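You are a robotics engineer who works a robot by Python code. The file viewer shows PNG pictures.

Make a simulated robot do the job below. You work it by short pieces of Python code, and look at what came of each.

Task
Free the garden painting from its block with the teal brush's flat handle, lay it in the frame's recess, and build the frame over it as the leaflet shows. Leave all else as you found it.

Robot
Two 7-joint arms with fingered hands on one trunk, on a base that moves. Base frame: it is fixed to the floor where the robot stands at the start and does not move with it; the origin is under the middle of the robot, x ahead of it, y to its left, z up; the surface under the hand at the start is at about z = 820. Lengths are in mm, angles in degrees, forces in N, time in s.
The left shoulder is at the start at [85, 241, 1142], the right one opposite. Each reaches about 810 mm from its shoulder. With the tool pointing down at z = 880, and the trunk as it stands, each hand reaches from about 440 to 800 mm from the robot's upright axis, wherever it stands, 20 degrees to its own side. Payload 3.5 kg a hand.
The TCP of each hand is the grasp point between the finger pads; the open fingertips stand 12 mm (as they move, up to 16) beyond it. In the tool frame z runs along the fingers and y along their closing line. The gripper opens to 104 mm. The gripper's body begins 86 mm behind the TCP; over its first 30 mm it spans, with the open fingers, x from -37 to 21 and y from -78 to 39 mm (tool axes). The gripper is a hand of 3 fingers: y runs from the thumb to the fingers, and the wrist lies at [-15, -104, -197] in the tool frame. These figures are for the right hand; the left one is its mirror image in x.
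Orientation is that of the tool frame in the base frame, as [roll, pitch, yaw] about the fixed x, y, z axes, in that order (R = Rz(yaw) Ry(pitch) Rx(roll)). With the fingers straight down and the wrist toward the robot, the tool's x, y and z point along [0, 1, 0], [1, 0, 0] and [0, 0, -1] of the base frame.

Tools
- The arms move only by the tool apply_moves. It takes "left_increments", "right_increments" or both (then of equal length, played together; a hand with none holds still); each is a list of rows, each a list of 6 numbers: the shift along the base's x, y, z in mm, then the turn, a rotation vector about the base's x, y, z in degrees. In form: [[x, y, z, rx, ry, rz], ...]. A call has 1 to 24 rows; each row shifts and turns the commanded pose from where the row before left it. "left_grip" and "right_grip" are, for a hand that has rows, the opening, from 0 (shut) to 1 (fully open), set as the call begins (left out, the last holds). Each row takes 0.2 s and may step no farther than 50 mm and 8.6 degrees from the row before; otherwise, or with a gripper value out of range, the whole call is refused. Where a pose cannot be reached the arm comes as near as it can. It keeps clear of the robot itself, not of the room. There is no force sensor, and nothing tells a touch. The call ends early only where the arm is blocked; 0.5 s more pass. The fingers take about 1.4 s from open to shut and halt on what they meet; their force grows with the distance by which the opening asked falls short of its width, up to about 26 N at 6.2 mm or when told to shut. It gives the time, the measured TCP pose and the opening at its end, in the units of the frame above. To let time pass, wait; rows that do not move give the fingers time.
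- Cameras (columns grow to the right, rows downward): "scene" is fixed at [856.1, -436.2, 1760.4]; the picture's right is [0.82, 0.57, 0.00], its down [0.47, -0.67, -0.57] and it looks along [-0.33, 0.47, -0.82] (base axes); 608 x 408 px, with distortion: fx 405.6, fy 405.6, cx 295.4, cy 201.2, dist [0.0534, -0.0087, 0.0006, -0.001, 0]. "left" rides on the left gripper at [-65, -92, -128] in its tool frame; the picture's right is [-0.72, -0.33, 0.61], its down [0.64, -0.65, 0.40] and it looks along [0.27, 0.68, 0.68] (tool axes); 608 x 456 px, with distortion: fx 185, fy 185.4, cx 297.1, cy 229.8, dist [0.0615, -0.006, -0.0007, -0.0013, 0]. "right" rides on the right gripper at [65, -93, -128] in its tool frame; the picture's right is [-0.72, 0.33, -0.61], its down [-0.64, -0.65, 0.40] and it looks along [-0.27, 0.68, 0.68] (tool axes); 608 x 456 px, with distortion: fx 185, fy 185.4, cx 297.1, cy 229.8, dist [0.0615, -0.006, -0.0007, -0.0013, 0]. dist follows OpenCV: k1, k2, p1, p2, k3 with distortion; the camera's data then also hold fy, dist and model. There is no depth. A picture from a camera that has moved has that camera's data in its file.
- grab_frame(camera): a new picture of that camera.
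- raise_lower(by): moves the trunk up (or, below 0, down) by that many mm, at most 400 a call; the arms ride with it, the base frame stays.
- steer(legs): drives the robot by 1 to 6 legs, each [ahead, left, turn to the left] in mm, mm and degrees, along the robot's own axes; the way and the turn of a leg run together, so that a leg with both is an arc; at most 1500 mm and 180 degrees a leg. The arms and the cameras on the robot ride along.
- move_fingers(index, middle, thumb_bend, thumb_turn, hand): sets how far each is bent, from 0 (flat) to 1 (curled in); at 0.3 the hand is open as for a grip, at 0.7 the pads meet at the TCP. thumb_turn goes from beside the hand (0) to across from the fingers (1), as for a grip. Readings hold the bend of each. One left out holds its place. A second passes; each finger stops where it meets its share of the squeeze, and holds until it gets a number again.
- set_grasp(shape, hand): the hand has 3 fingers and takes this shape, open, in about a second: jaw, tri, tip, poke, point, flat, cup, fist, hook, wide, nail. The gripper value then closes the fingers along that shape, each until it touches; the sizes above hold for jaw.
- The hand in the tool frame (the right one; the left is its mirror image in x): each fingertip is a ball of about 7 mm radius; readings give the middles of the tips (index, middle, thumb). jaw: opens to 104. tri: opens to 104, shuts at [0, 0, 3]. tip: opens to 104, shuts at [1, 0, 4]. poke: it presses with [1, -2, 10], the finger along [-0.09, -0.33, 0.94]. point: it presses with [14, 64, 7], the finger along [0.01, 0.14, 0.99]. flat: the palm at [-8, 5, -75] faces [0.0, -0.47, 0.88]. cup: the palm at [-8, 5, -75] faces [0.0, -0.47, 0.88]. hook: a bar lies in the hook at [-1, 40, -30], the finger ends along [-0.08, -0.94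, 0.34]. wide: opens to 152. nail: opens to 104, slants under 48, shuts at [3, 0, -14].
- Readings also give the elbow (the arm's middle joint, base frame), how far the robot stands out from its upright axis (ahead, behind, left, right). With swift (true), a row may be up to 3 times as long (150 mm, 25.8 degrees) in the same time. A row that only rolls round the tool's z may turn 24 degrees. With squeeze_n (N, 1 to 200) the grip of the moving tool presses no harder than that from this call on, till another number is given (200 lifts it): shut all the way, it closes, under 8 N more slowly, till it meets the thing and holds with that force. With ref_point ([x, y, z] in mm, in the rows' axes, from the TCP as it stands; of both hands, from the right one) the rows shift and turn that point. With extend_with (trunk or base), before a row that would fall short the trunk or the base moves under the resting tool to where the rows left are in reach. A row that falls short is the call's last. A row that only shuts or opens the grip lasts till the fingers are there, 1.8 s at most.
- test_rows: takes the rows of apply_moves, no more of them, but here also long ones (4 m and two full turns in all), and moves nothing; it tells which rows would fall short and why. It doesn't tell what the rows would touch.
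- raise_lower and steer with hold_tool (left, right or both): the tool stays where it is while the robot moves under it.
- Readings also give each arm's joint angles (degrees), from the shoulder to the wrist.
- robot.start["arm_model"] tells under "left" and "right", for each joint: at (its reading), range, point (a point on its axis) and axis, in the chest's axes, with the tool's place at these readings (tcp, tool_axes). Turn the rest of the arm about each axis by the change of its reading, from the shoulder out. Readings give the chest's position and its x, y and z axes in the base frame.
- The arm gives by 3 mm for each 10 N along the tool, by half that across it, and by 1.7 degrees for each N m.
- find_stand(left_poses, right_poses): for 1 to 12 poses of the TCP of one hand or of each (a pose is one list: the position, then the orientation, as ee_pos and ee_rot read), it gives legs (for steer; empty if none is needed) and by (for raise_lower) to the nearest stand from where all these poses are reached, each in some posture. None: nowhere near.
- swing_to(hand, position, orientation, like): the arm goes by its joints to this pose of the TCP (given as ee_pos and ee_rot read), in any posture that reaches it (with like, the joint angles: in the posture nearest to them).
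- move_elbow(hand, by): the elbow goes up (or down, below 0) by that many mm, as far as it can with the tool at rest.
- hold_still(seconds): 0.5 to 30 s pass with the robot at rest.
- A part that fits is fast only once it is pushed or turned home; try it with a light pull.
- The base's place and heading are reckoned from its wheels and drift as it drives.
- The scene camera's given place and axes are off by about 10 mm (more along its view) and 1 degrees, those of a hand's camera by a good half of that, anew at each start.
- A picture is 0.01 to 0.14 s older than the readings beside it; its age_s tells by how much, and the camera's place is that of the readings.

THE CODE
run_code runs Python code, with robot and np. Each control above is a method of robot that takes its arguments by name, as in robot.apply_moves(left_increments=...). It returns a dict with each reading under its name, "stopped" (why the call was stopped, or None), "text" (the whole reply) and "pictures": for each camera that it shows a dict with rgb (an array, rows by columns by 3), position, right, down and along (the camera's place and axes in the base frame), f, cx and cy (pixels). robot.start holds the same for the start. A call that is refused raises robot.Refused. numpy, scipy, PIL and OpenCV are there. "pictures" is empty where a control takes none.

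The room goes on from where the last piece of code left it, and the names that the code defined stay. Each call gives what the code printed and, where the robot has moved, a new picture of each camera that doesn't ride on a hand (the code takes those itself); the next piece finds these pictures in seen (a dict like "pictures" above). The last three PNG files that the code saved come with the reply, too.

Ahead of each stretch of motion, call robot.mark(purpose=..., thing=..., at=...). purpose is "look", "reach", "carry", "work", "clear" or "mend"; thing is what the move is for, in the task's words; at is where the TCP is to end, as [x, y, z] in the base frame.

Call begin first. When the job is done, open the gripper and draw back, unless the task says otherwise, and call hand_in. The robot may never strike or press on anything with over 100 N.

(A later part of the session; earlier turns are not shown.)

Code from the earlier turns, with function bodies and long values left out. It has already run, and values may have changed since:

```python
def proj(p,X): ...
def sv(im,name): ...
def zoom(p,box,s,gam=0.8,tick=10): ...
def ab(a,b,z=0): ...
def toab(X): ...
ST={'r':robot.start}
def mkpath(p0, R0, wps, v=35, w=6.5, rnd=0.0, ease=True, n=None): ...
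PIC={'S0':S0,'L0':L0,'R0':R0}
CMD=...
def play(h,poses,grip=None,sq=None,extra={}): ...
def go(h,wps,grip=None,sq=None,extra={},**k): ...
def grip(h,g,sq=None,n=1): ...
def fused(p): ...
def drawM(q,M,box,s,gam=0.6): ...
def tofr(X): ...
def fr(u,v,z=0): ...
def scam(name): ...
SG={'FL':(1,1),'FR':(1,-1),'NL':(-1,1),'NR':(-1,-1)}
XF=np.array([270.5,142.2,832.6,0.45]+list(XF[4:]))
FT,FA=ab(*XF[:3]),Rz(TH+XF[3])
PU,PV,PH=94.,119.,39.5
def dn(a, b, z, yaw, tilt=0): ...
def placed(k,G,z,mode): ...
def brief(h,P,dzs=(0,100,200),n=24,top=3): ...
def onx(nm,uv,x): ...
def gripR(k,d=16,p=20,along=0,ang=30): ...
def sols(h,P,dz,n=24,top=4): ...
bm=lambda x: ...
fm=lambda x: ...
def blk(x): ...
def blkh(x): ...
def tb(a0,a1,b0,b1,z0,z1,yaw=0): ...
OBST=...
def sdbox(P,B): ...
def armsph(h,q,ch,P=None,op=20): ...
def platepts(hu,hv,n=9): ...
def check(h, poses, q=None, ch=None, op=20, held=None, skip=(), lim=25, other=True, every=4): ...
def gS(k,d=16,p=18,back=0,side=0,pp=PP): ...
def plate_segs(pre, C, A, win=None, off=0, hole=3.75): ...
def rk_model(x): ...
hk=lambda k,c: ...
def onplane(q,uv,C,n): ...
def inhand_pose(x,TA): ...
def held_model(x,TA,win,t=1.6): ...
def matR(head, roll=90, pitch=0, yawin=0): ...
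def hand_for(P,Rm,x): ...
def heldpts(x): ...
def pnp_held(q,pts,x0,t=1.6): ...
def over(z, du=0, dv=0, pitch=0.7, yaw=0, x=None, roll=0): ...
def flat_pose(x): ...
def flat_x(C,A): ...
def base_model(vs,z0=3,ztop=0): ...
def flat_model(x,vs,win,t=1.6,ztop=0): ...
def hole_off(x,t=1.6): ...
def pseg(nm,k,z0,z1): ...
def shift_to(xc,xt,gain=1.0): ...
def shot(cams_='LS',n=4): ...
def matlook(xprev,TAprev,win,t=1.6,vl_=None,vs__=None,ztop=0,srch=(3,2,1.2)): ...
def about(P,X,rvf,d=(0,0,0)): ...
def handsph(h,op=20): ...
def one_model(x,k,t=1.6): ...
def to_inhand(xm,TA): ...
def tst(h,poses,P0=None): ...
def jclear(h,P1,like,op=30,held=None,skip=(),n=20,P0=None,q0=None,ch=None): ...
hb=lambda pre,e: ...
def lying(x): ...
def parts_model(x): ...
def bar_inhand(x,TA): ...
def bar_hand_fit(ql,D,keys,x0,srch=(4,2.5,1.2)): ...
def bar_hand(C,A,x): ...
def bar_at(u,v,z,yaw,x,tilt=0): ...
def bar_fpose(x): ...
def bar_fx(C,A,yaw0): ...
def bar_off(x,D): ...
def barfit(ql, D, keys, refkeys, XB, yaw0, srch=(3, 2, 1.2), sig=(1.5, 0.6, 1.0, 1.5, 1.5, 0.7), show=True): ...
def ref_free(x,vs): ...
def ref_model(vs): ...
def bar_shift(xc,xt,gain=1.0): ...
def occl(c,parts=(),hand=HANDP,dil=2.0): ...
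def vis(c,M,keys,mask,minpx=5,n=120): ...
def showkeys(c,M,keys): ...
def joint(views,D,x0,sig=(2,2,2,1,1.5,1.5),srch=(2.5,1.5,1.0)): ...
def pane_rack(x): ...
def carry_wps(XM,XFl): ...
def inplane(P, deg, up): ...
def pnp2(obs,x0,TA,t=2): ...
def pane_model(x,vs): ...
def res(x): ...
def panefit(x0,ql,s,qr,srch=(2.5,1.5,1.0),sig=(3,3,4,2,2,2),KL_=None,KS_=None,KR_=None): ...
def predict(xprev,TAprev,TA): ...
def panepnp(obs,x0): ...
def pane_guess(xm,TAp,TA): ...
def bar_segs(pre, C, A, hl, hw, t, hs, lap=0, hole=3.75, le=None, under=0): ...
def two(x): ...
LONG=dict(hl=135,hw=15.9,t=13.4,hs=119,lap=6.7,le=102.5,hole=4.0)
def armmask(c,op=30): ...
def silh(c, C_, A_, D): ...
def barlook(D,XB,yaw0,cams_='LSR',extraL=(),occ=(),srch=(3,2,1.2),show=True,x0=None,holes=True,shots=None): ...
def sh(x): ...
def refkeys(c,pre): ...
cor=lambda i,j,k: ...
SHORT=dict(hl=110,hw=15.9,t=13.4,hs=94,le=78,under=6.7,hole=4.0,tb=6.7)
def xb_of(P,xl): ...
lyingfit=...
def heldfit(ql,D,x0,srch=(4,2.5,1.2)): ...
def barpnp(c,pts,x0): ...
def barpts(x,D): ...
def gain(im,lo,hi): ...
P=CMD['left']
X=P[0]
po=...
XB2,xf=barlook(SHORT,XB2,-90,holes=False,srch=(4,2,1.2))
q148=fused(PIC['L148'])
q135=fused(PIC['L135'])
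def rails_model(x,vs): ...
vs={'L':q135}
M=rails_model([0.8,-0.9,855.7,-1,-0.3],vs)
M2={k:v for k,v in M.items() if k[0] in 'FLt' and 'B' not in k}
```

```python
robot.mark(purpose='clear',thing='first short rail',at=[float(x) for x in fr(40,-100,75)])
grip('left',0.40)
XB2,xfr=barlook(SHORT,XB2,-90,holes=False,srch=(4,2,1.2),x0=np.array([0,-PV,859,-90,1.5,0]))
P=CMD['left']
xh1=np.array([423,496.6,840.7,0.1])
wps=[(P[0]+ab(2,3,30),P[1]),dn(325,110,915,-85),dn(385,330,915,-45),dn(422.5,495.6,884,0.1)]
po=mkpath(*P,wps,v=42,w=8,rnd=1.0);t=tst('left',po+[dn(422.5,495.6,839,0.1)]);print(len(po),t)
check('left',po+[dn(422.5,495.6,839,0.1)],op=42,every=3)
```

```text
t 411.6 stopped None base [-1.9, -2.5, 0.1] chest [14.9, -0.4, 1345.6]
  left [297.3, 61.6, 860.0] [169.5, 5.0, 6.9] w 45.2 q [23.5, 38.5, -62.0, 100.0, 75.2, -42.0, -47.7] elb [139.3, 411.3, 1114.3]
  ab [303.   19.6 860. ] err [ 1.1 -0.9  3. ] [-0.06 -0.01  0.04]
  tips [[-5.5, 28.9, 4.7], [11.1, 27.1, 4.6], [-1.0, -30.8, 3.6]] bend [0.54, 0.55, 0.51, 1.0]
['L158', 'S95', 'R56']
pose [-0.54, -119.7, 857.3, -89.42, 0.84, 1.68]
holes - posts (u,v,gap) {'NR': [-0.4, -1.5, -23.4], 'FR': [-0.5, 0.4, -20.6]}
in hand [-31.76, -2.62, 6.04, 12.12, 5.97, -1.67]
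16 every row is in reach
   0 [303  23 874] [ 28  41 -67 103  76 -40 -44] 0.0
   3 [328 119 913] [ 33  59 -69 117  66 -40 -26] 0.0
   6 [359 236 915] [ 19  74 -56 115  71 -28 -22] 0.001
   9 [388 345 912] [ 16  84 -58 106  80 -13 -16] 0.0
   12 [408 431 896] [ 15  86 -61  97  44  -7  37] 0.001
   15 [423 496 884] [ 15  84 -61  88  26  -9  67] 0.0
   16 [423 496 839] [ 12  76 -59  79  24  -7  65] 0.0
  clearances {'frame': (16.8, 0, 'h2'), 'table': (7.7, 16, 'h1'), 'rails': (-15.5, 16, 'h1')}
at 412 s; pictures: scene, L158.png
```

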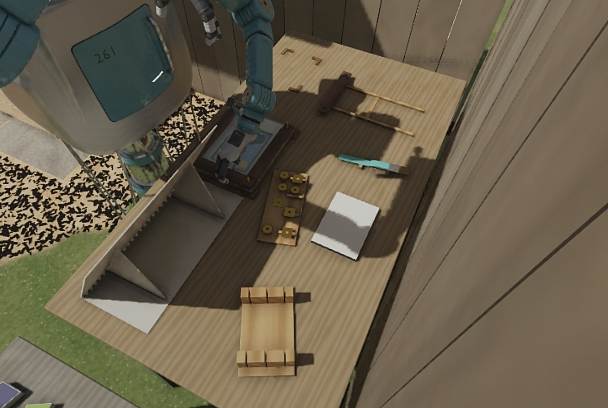

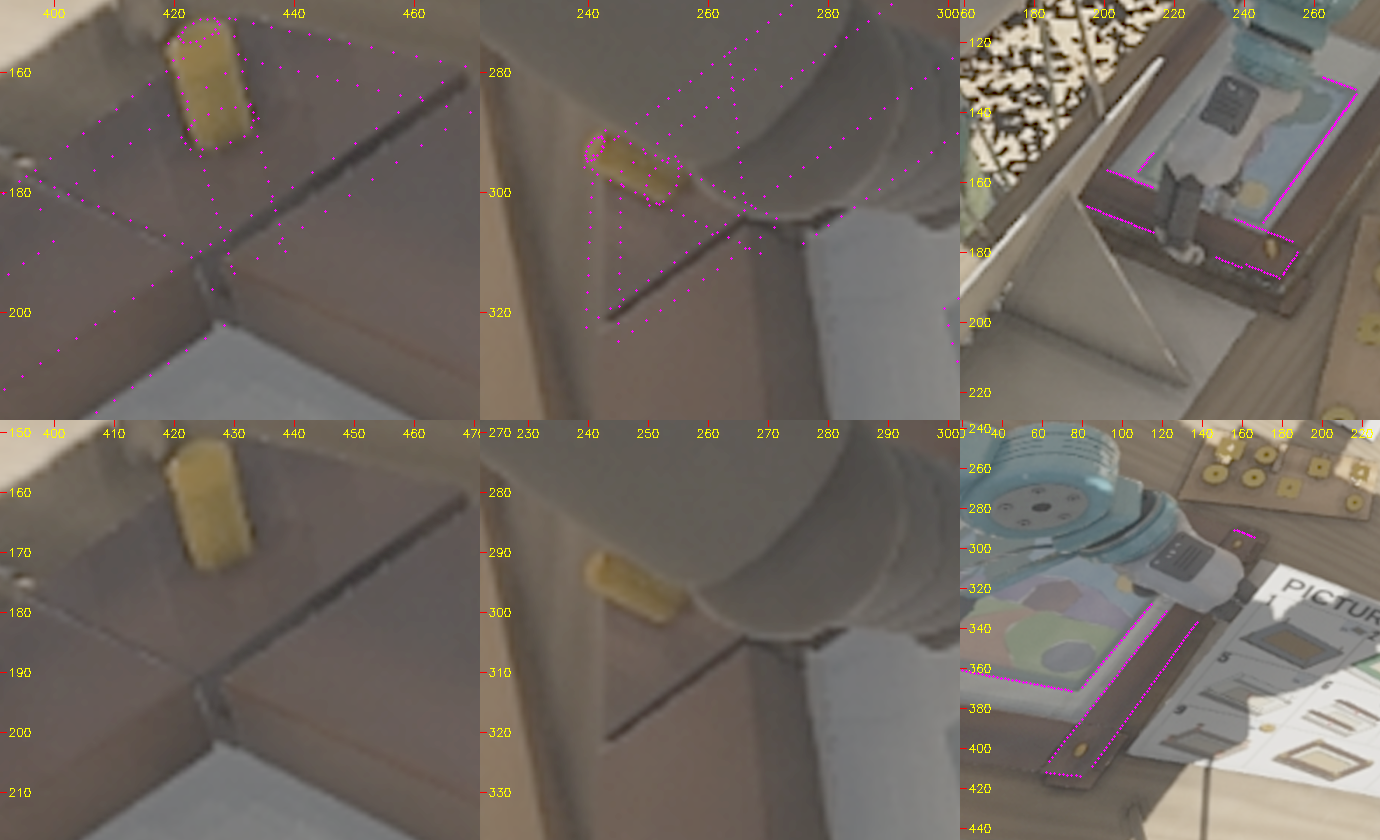

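```python
XB2,xfr=barlook(SHORT,XB2,-90,holes=False,srch=(2.5,1.5,1.0),x0=np.array([-0.5,-PV-0.7,855.7,-90,0,0]),shots=ST['shots'])
c=ST['cs'][0]
for k,top,base in (('FR',(241.5,293.3),(253,298.5)),('NR',(424.5,154.5),(427.5,168.5))):
    print(k,[ (z,np.round(proj(c,[fr(SG[k][0]*PU,SG[k][1]*PV,z-XF[2])])[0],1).tolist()) for z in (872.6,861.5,858.5,855.7)])
sv(np.hstack([gain(zoom(c,(232,280,292,330),12,0.5),50,150),gain(zoom(c,(405,145,465,195),12,0.5),50,150)]),'c44.png')
```

```text
pose [-0.5, -120.49, 856.2, -89.99, -0.03, 1.01]
holes - posts (u,v,gap) {'NR': [-0.5, -1.4, -23.1], 'FR': [-0.5, -1.4, -23.1]}
in hand [-31.64, -1.95, 7.4, 11.5, 5.08, -1.12]
FR [(872.6, [241.1, 292.6]), (861.5, [249.9, 296.9]), (858.5, [252.2, 298.1]), (855.7, [254.2, 299.1])]
NR [(872.6, [424.0, 153.1]), (861.5, [427.1, 164.9]), (858.5, [427.8, 167.9]), (855.7, [428.6, 170.7])]
at 412 s; pictures: L158.png, c44.png
```

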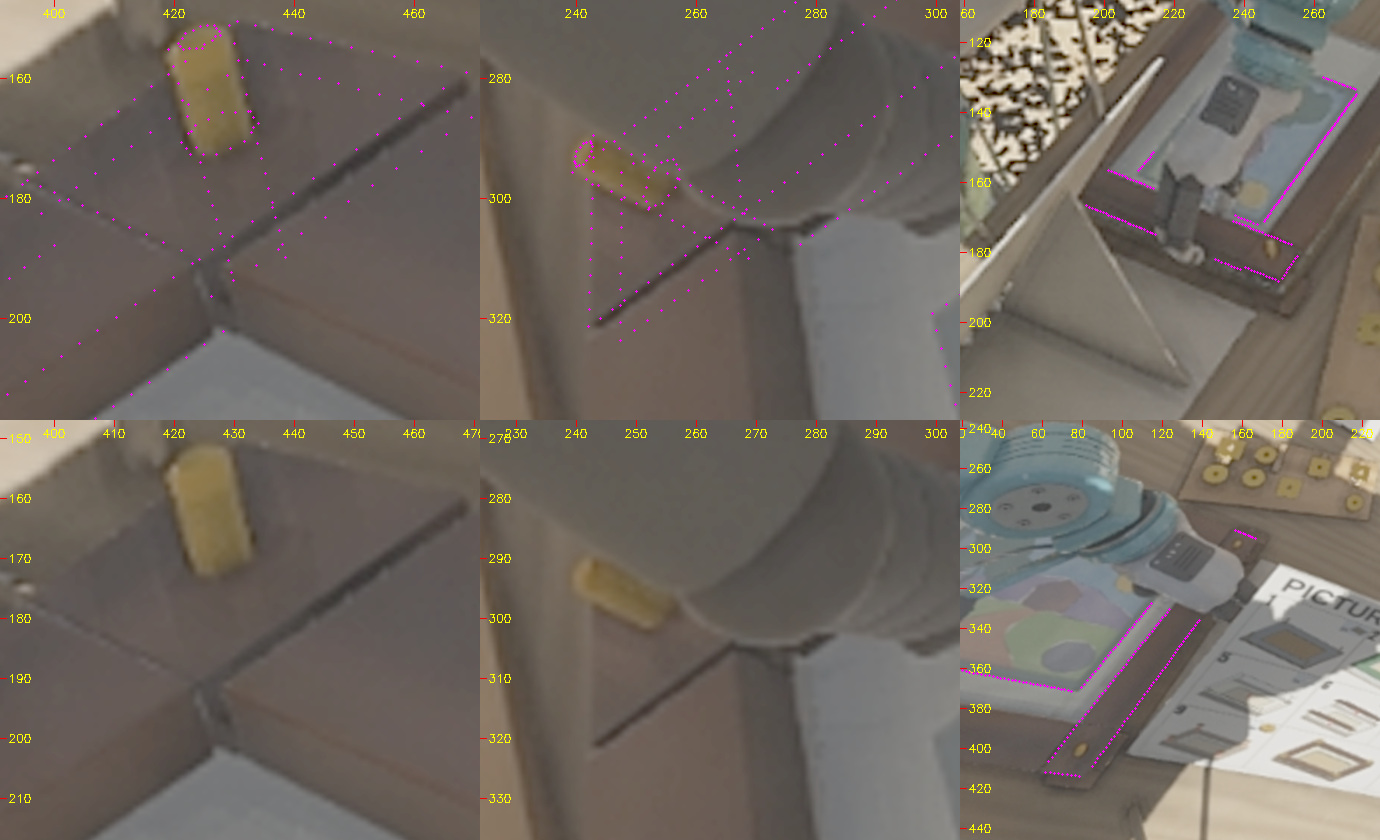

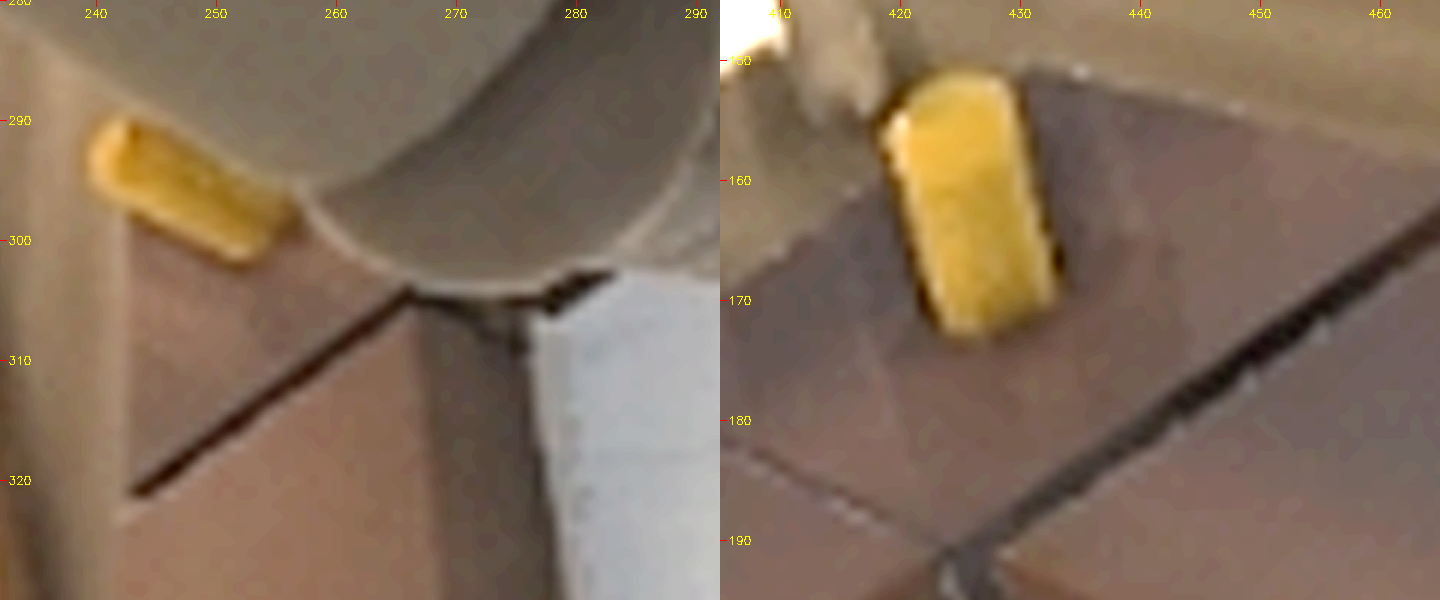

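```python
import inspect
import linecache
print(len(po),np.round(toab(po[0][0])),np.round(toab(po[-1][0])),np.round(toab(CMD['left'][0])))
P=CMD['left']
wps=[(P[0]+ab(2,3,30),P[1]),dn(325,110,915,-85),dn(385,330,915,-45),dn(422.5,495.6,884,0.1)]
po=mkpath(*P,wps,v=42,w=8,rnd=1.0)
robot.mark(purpose='reach',thing='second short rail',at=[float(x) for x in ab(422.5,495.6,839)])
play('left',po)
ql,=shot('L',3);x1=lyingfit(ql,SHORT,xh1,srch=(5,3,1.5))
```

```text
16 [303.  23. 874.] [423. 496. 884.] [302.  21. 857.]
t 415.2 stopped None base [-1.9, -2.5, 0.1] chest [15.3, 0.1, 1345.5]
  left [350.7, 550.9, 882.0] [-179.7, 0.1, 98.4] w 42.6 q [-9.0, 80.4, -32.4, 87.5, 44.2, -12.3, 44.3] elb [49.8, 534.0, 1277.4]
  ab [424.  496.7 882. ] err [ 1.5  1.1 -2. ] [-0.1  0.3  0.3]
['L159']
rail [4.232e+02 4.970e+02 8.403e+02 6.000e-01] rail - TCP [ -0.3  -0.4 -41.8]
at 415 s; pictures: scene, L159.png
```

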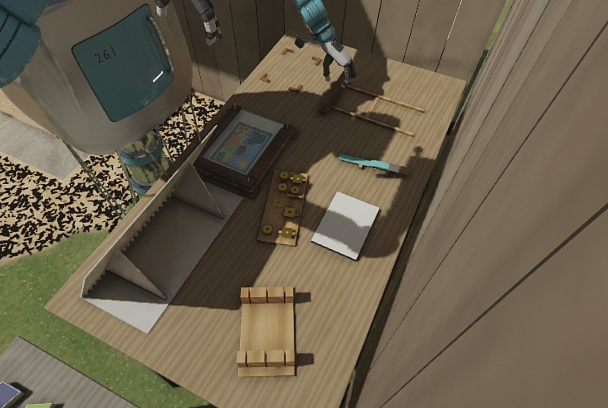

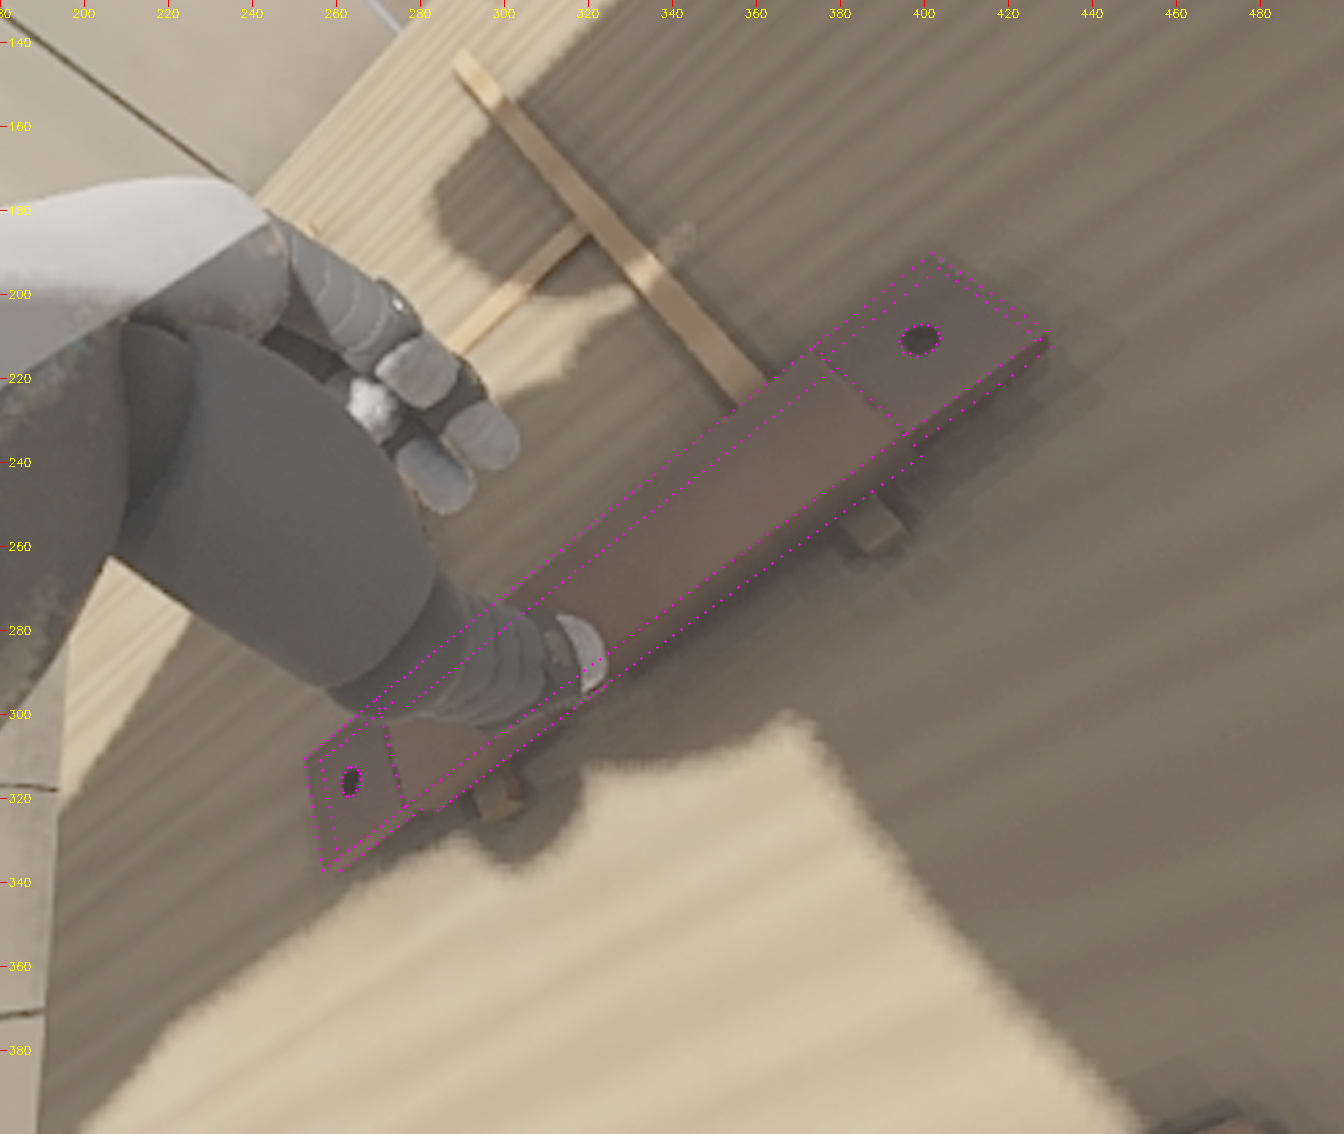

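```python
e=toab(ql['TA'][0]-CMD['left'][0]);a_,b_=x1[0]-0.4-e[0]*0.6,x1[1]-e[1]*0.6
po=mkpath(*CMD['left'],[dn(a_,b_,839.7,0.4)],v=14);print(tst('left',po));play('left',po,grip=0.40)
ql,=shot('L',3);x=lyingfit(ql,SHORT,x1);d=x[:3]-toab(ql['TA'][0]);print(ST['r']['left_fingertips'])
if abs(d[0])<2.8 and -0.8<d[2]<2.6:
    xb0=xb_of(ql['TA'],x)
    grip('left',0.0,16)
    robot.mark(purpose='carry',thing='second short rail',at=[float(x) for x in fr(0,PV,22)])
    P=CMD['left'];go('left',[(P[0]+np.array([0,0,22.]),P[1]),(P[0]+ab(-5,-7,52),P[1])],v=14,rnd=0.4);print(ST['r']['left_fingertips'])
    ql,=shot('L');print(np.round(xb0,1));XB=heldfit(ql,SHORT,xb0)
```

```text
every row is in reach
t 416.6 stopped None base [-1.9, -2.5, 0.1] chest [15.3, -0.0, 1345.5]
  left [350.5, 550.6, 838.4] [-179.8, 0.1, 98.2] w 42.6 q [-1.0, 72.6, -39.8, 78.7, 47.6, -10.2, 35.3] elb [50.0, 522.8, 1238.3]
  ab [423.7 496.5 838.4] err [ 1.5  0.5 -1.3] [-0.1  0.2 -0.2]
['L160']
rail [4.237e+02 4.969e+02 8.407e+02 6.000e-01] rail - TCP [ 0.2 -0.   2. ]
[[-6.1, 27.8, 3.6], [11.1, 27.1, 4.6], [0.2, -30.0, 2.8]]
t 418.1 stopped None base [-1.9, -2.5, 0.1] chest [15.3, -0.0, 1345.5]
  left [350.2, 550.8, 838.3] [-179.8, 0.0, 98.2] w 29.1 q [-1.1, 72.6, -39.7, 78.7, 47.5, -10.2, 35.4] elb [50.0, 522.8, 1238.3]
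  ab [423.4 496.7 838.3] err [ 1.2  0.8 -1.4] [-0.   0.2 -0.2]
  tips [[-6.3, 19.7, 4.5], [11.1, 20.2, 4.0], [-0.6, -20.3, 2.2]] bend [0.6, 0.6, 0.58, 1.0]
t 419.9 stopped None base [-1.9, -2.5, 0.1] chest [15.3, 0.1, 1345.5]
  left [345.1, 543.5, 891.0] [-179.8, 0.0, 98.2] w 27.7 q [-18.0, 82.3, -24.1, 91.7, 36.8, -13.5, 52.8] elb [41.0, 541.0, 1285.7]
  ab [417.4 490.2 891. ] err [ 0.2  1.2 -0.7] [-0.   0.2 -0.2]
[[-6.3, 19.7, 4.5], [11.1, 20.2, 4.0], [1.8, -21.3, 3.3]]
['L161']
[-0.1  0.2 -2.  -0.2  0.1 -0.3]
x [-0.44, 0.84, -1.28, 1.6, 0.57, -0.36]
sd [0.24, 0.23, 0.29, 0.74, 0.27, 0.23]
    left [-0.0, -0.0, 0.0, 0.0, 0.0, 0.0] [-0.13, -0.33, -0.54, 0.02, 0.23, 0.04, -0.01, -0.2, 0.02, -0.57, -0.15, 0.09, 0.35, 1.03, 0.6, -0.0, 0.02, -0.07, -0.15, 0.09, 0.35, 1.03, 0.6, -0.0, 0.02, -0.07, -0.02, -0.35, -0.32, 0.1, -0.08, -0.04, 0.17, 0.45, -0.02, -0.35, -0.32, 0.1, -0.08, -0.04, 0.17, 0.45]
at 420 s; pictures: scene, L160.png, L161.png
```

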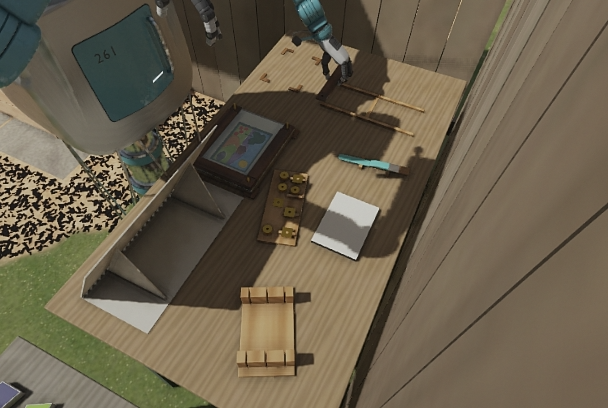

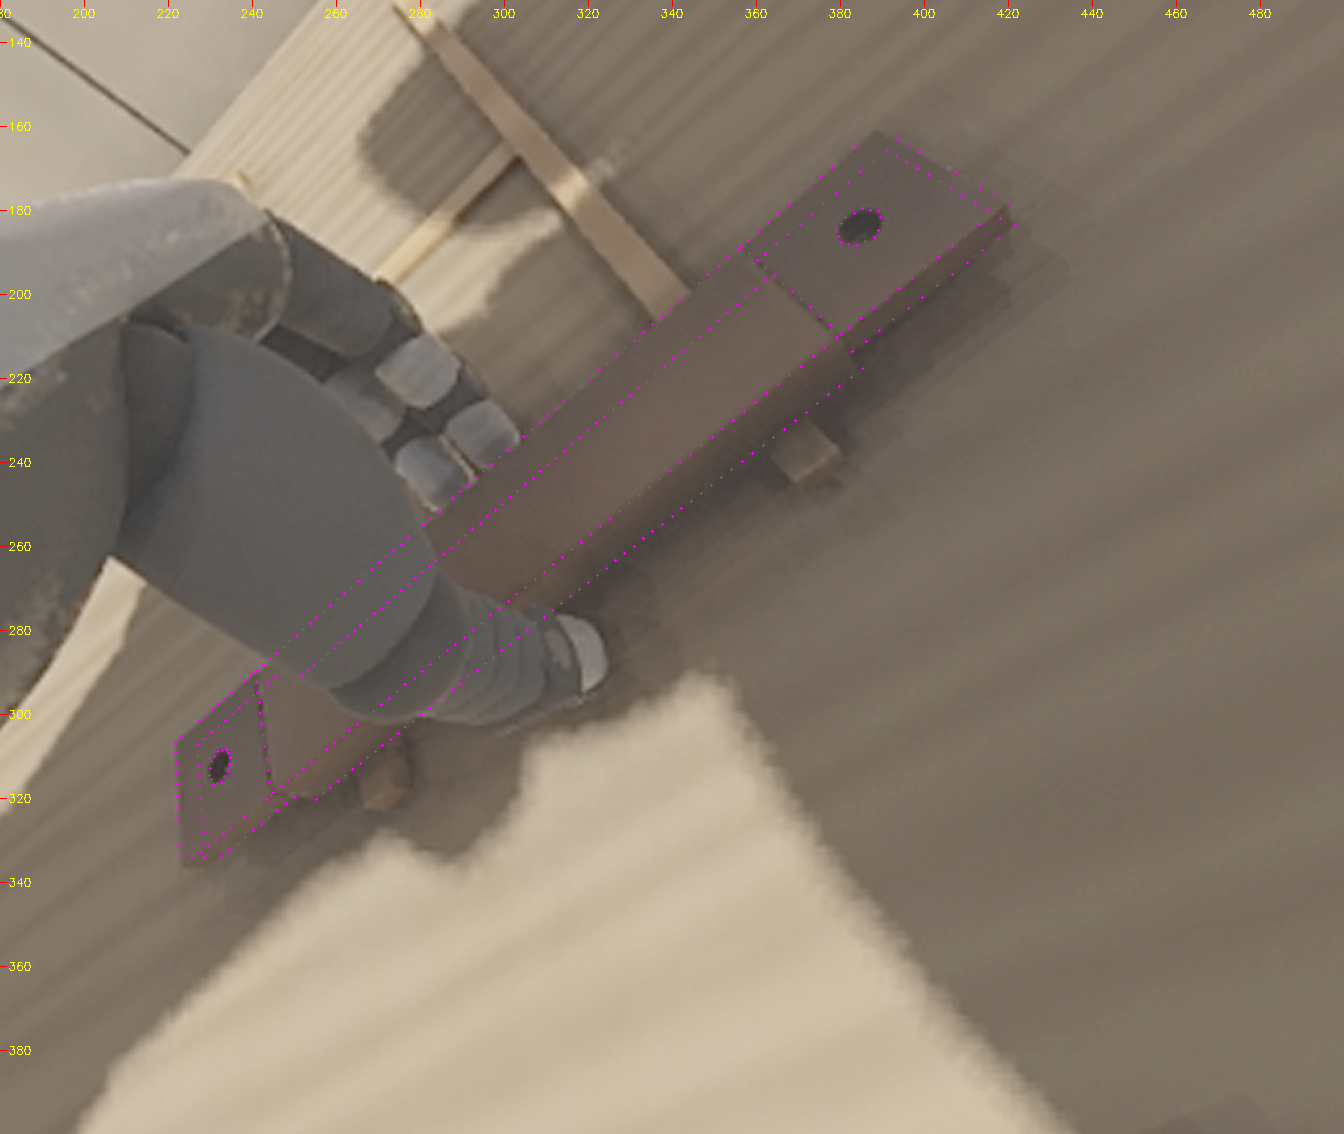

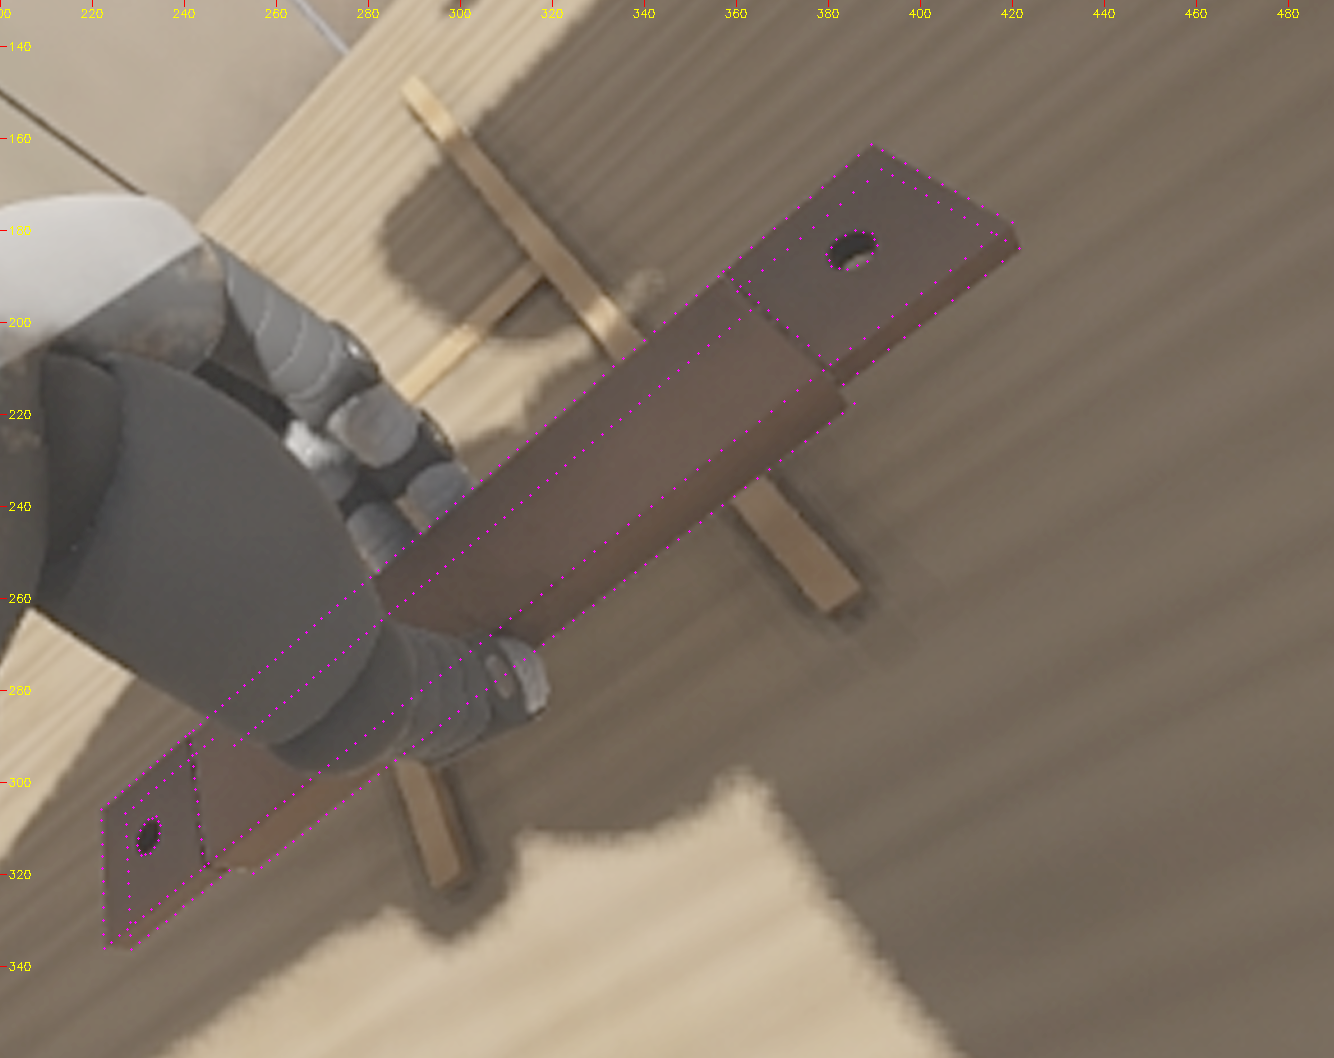

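```python
print(np.round(tofr(CMD['left'][0])))
wps=[bar_at(70,250,912,-45,XB),bar_at(8,PV+15,902,-86,XB),bar_at(0,PV+0.5,886,-90,XB)]
po=mkpath(*CMD['left'],wps,v=36,w=7.5,rnd=1.3);t=tst('left',po+[bar_at(0,PV,856,-90,XB)]);print(len(po),t)
q=check('left',po,op=30,held=barpts(XB,SHORT),every=3)
check('left',[bar_at(0,PV,z,-90,XB) for z in (886,875,856)],q=q,op=40,every=3)
print(OBST.keys())
```

```text
[149. 346.  59.]
14 every row is in reach
   0 [412 482 893] [-17  84 -27  93  31 -11  58] 0.0
   3 [376 439 902] [  2  91 -54  99  46   2  32] 0.001
   6 [339 391 909] [ -1  93 -54 104  -1  11  63] 0.001
   9 [306 331 905] [ 11  89 -62 109 -44  18  87] 0.0
   12 [275 272 895] [ 17  82 -65 113 -70  28  99] 0.0
   13 [270 263 885] [ 18  79 -66 112 -73  30  99] 0.0
  clearances {'postFL': (3.8, 13, 'held'), 'postNL': (3.8, 13, 'held'), 'railF': (14.7, 13, 'held'), 'railN': (14.6, 13, 'held')}
   0 [270 262 885] [ 18  79 -66 112 -73  30  99] 0.0
   2 [270 262 855] [ 16  75 -67 107 -72  29  95] 0.0
  clearances {'frame': (1.8, 2, 'h1'), 'table': (23.6, 2, 'h2')}
dict_keys(['table', 'frame', 'tray', 'rails', 'brush', 'block', 'fence', 'leaflet', 'gusset1', 'gusset1b', 'gusset2', 'postFL', 'postFR', 'postNL', 'postNR', 'rack', 'railF', 'railN'])
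at 420 s; pictures: scene
```

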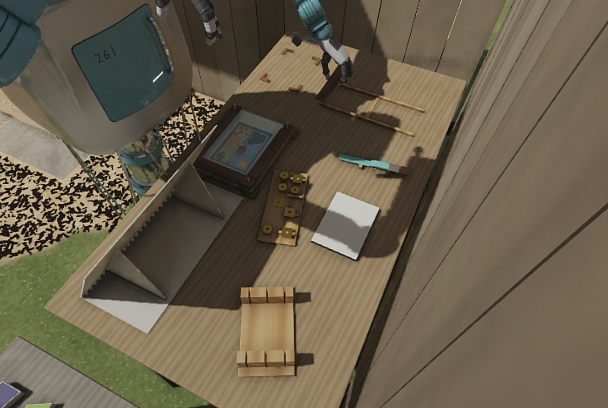

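```python
wps=[bar_at(70,250,914,-45,XB),bar_at(8,PV+14,904,-86,XB),bar_at(0,PV+0.5,887,-90,XB)]
po=mkpath(*CMD['left'],wps,v=34,w=7.2,rnd=1.3);print(tst('left',po))
play('left',po);print(ST['r']['left_fingertips'])
sh_=shot('LSR',5);ql=sh_[0]
XB2=heldfit(ql,SHORT,XB,srch=(4,2.5,1.2))
ST['pf']={'FL':19,'NL':19,'FR':25,'NR':25}
XB2,xf=barlook(SHORT,XB2,-90,shots=sh_)
```

```text
every row is in reach
t 424.5 stopped None base [-1.9, -2.5, 0.1] chest [15.4, -0.0, 1345.0]
  left [230.5, 297.0, 886.9] [178.7, 0.9, 8.0] w 27.8 q [-23.1, 60.0, -9.3, 112.6, 88.0, -54.6, -75.3] elb [-6.2, 498.2, 1193.4]
  ab [269.6 262.  886.9] err [-0.4 -0.5  1.2] [ 0.3   0.33 -0.09]
[[-6.3, 19.7, 4.5], [11.1, 20.2, 4.0], [0.4, -21.0, 4.2]]
['L162', 'S96', 'R57']
x [-0.4, 0.44, -1.59, 1.54, 0.49, 0.22]
sd [0.25, 0.21, 0.29, 0.69, 0.27, 0.22]
    left [0.0, -0.0, -0.0, -0.0, 0.0, -0.0] [-0.01, 0.08, -0.32, -0.03, 0.11, -0.07, 0.01, -0.24, 0.91, -0.76, -0.05, 0.15, -0.03, 0.18, 0.08, 0.37, -0.14, -0.11, -0.05, 0.15, -0.03, 0.18, 0.08, 0.37, -0.14, -0.11, -0.07, -0.23, -0.25, 0.32, 0.04, -0.0, -0.01, 0.2, -0.07, -0.23, -0.25, 0.32, 0.04, -0.0, -0.01, 0.2]
pose [1.75, 119.93, 888.85, -90.81, -0.58, 0.18]
holes - posts (u,v,gap) {'NL': [1.7, 2.3, 10.5], 'FL': [1.7, -0.4, 8.6]}
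in hand [-0.22, 0.27, -1.82, 1.58, 0.24, 0.41]
at 424 s; pictures: scene, L162.png
```

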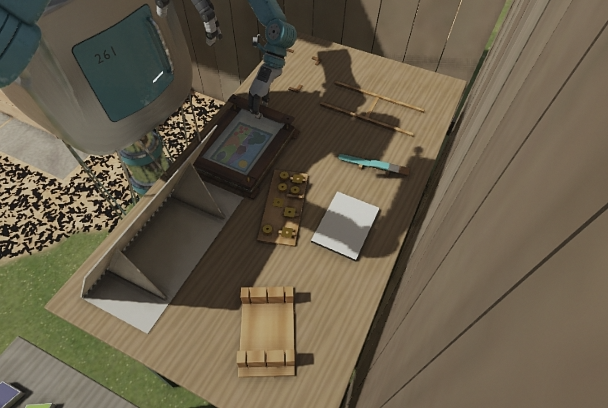

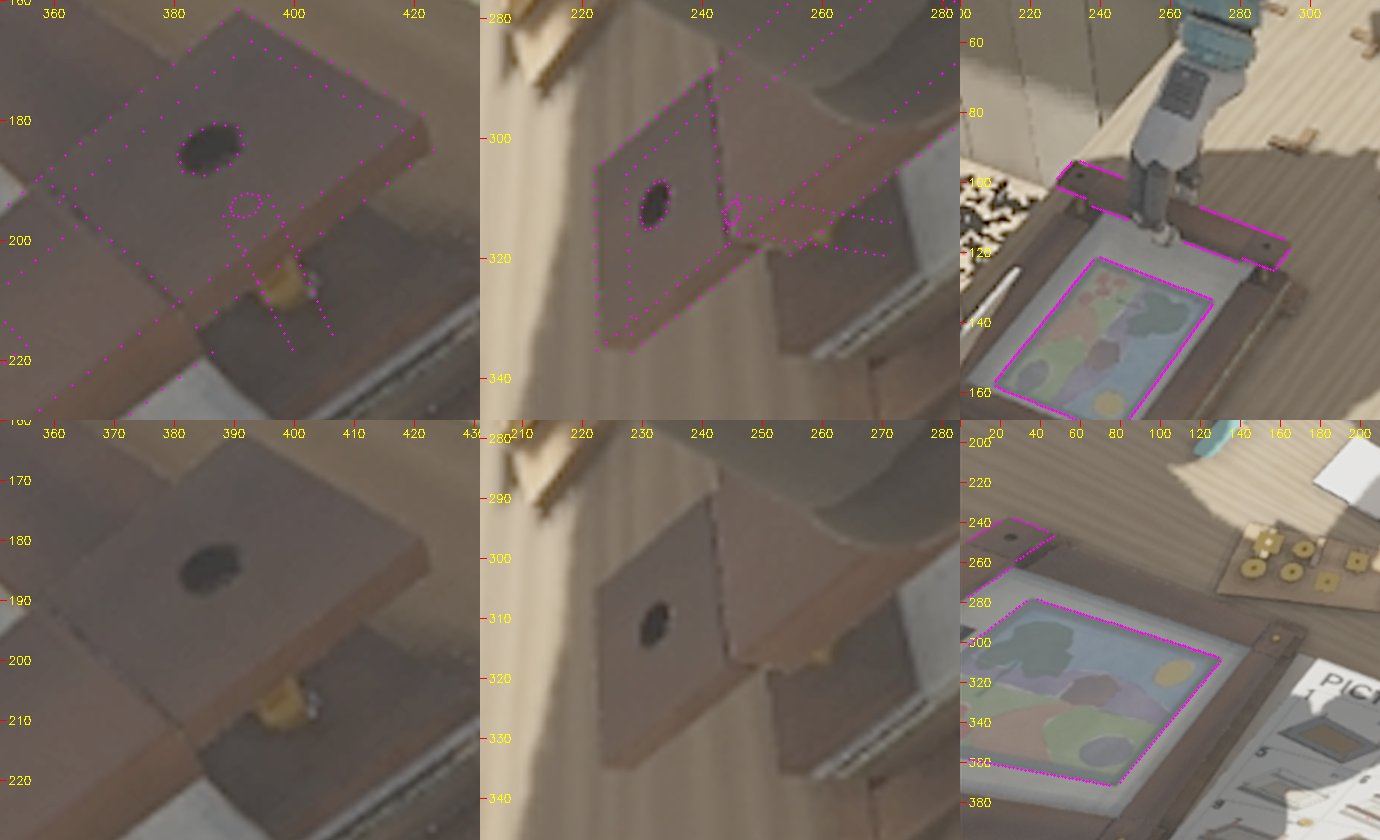

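```python
XB=XB2;go('left',[bar_shift(xf,[0.0,PV+0.1,882.3,-90,0,0.2])],v=4);print(ST['r']['left_fingertips'])
XB,xf=barlook(SHORT,XB,-90)
```

```text
t 425.6 stopped None base [-1.9, -2.5, 0.1] chest [15.4, -0.0, 1345.0]
  left [230.2, 296.7, 880.1] [178.3, 0.2, 9.1] w 27.9 q [-24.1, 59.0, -9.3, 112.0, 87.4, -53.0, -76.0] elb [-10.6, 496.4, 1189.6]
  ab [269.3 261.8 880.1] err [1.  0.1 1. ] [-0.12  0.21  0.21]
[[-6.3, 19.7, 4.5], [11.1, 20.2, 4.0], [-1.4, -22.5, 2.9]]
['L163', 'S97', 'R58']
pose [-0.59, 119.43, 881.71, -88.23, 0.32, -0.12]
holes - posts (u,v,gap) {'NL': [-0.5, -2.5, 1.9], 'FL': [-0.6, 3.3, 2.9]}
in hand [-0.82, 0.33, -1.69, 1.49, 0.51, -1.15]
at 426 s; pictures: scene, L163.png
```

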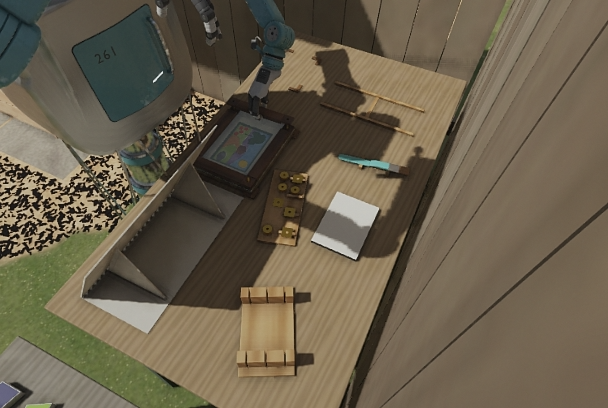

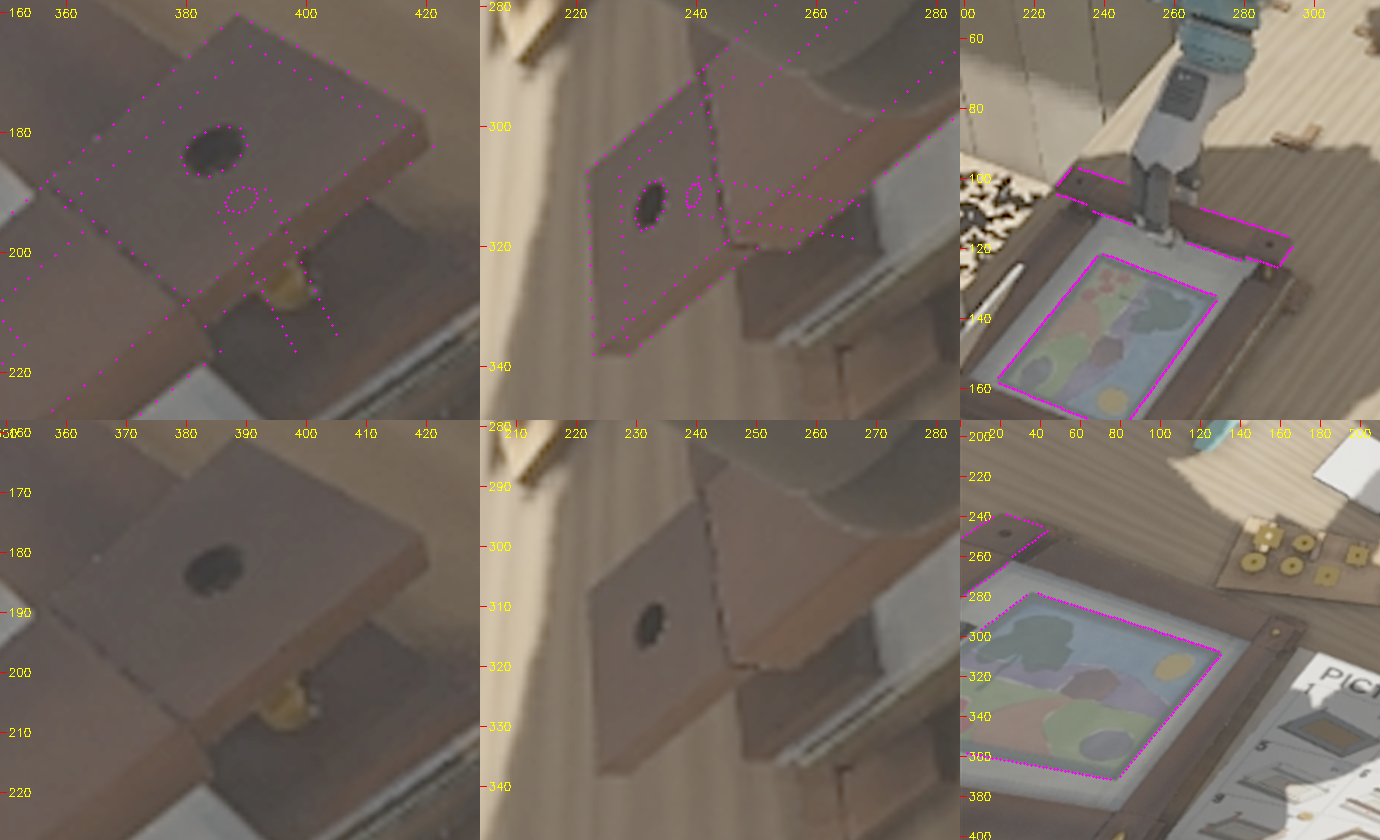

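```python
go('left',[bar_shift(xf,[0.0,PV+0.1,882.0,-89.9,0.1,0.0])],v=4);print(ST['r']['left_fingertips'])
XB,xf=barlook(SHORT,XB,-90)
```

```text
t 426.3 stopped None base [-1.9, -2.5, 0.1] chest [15.3, -0.0, 1345.0]
  left [230.1, 296.7, 879.7] [178.7, 0.4, 7.3] w 27.9 q [-22.6, 59.1, -10.4, 111.6, 87.3, -54.4, -76.7] elb [-6.4, 497.4, 1189.8]
  ab [269.2 261.8 879.7] err [0.3 0.4 0.3] [0.17 0.18 0.07]
[[-6.3, 19.7, 4.5], [11.1, 20.2, 4.0], [-1.4, -22.5, 2.9]]
['L164', 'S98', 'R59']
pose [-0.58, 119.29, 881.15, -89.79, 0.26, -0.17]
holes - posts (u,v,gap) {'NL': [-0.6, -0.1, 1.4], 'FL': [-0.6, 0.6, 2.3]}
in hand [-0.96, 0.36, -1.58, 1.17, 0.69, -1.29]
at 426 s; pictures: scene, L164.png
```

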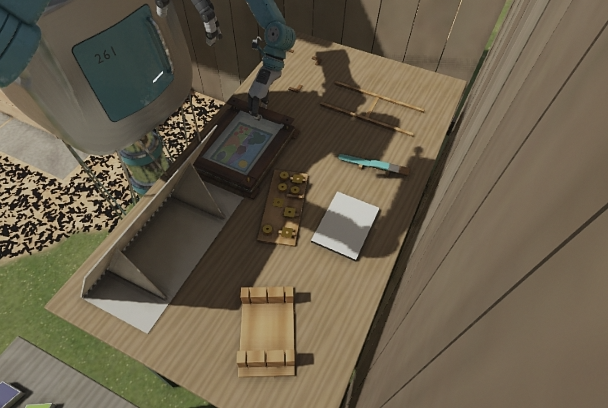

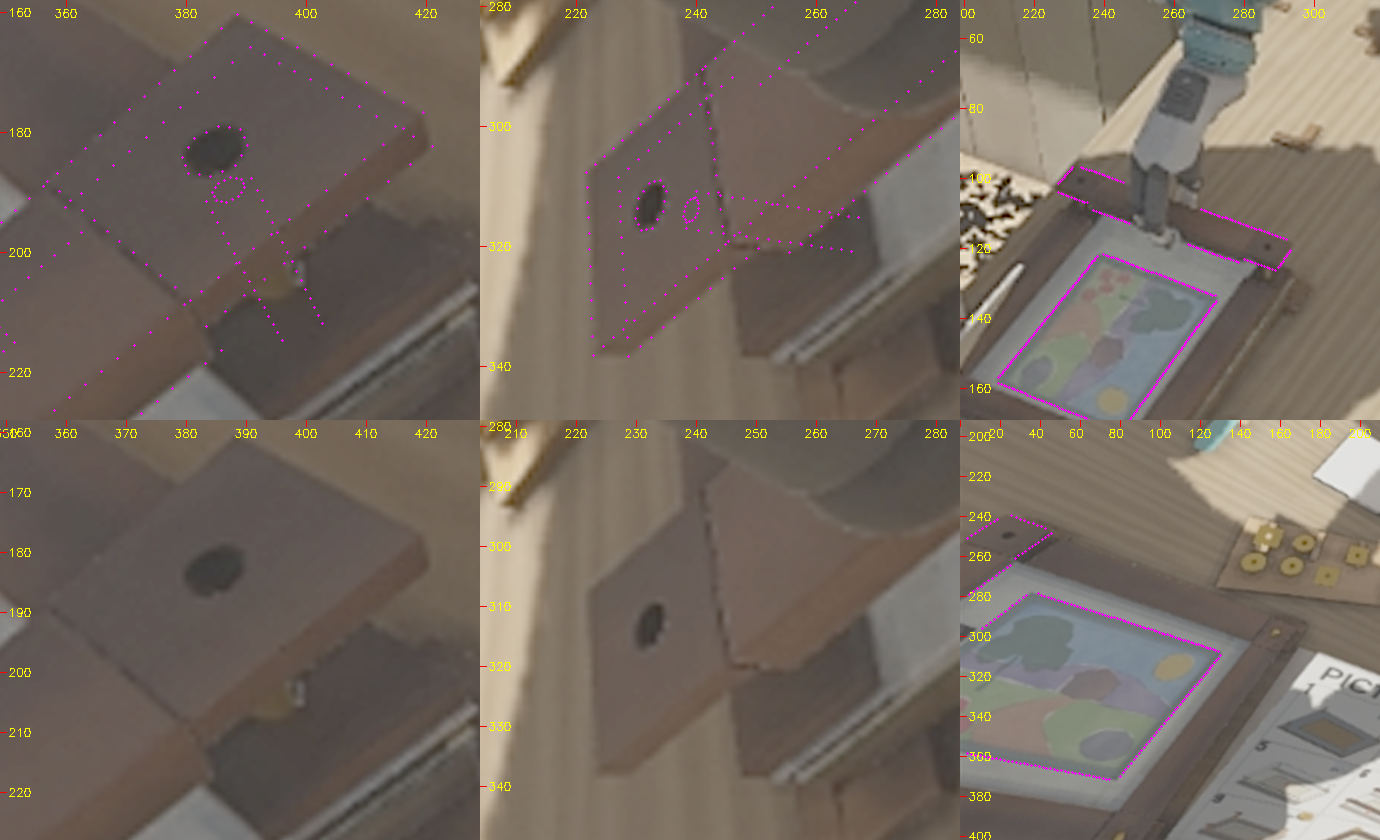

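```python
P=CMD['left']
play('left',[(P[0]+FA@np.array(d,float),P[1]) for d in [(0.3,-0.1,-0.8),(0.4,-0.1,-3),(0.4,-0.1,-6),(0.4,-0.1,-9)]]);print(ST['r']['left_fingertips'])
XB2,xf=barlook(SHORT,XB,-90)
```

```text
t 427.5 stopped None base [-1.9, -2.5, 0.1] chest [15.3, -0.1, 1345.0]
  left [231.9, 297.9, 870.5] [178.7, 0.3, 7.3] w 28.7 q [-21.3, 57.9, -11.6, 109.9, 86.9, -54.6, -77.9] elb [-6.5, 493.6, 1180.9]
  ab [271.1 262.7 870.5] err [1.9 1.5 0.1] [0.17 0.08 0.07]
[[-4.6, 20.0, 3.2], [10.7, 19.5, 2.9], [-0.1, -20.9, 2.5]]
['L165', 'S99', 'R60']
pose [0.17, 119.71, 872.89, -89.94, 3.57, -0.28]
holes - posts (u,v,gap) {'NL': [0.8, 0.6, -12.2], 'FL': [0.4, 0.8, -0.6]}
in hand [-1.66, 0.72, -1.39, 1.06, 3.94, -1.25]
at 428 s; pictures: scene, L165.png
```

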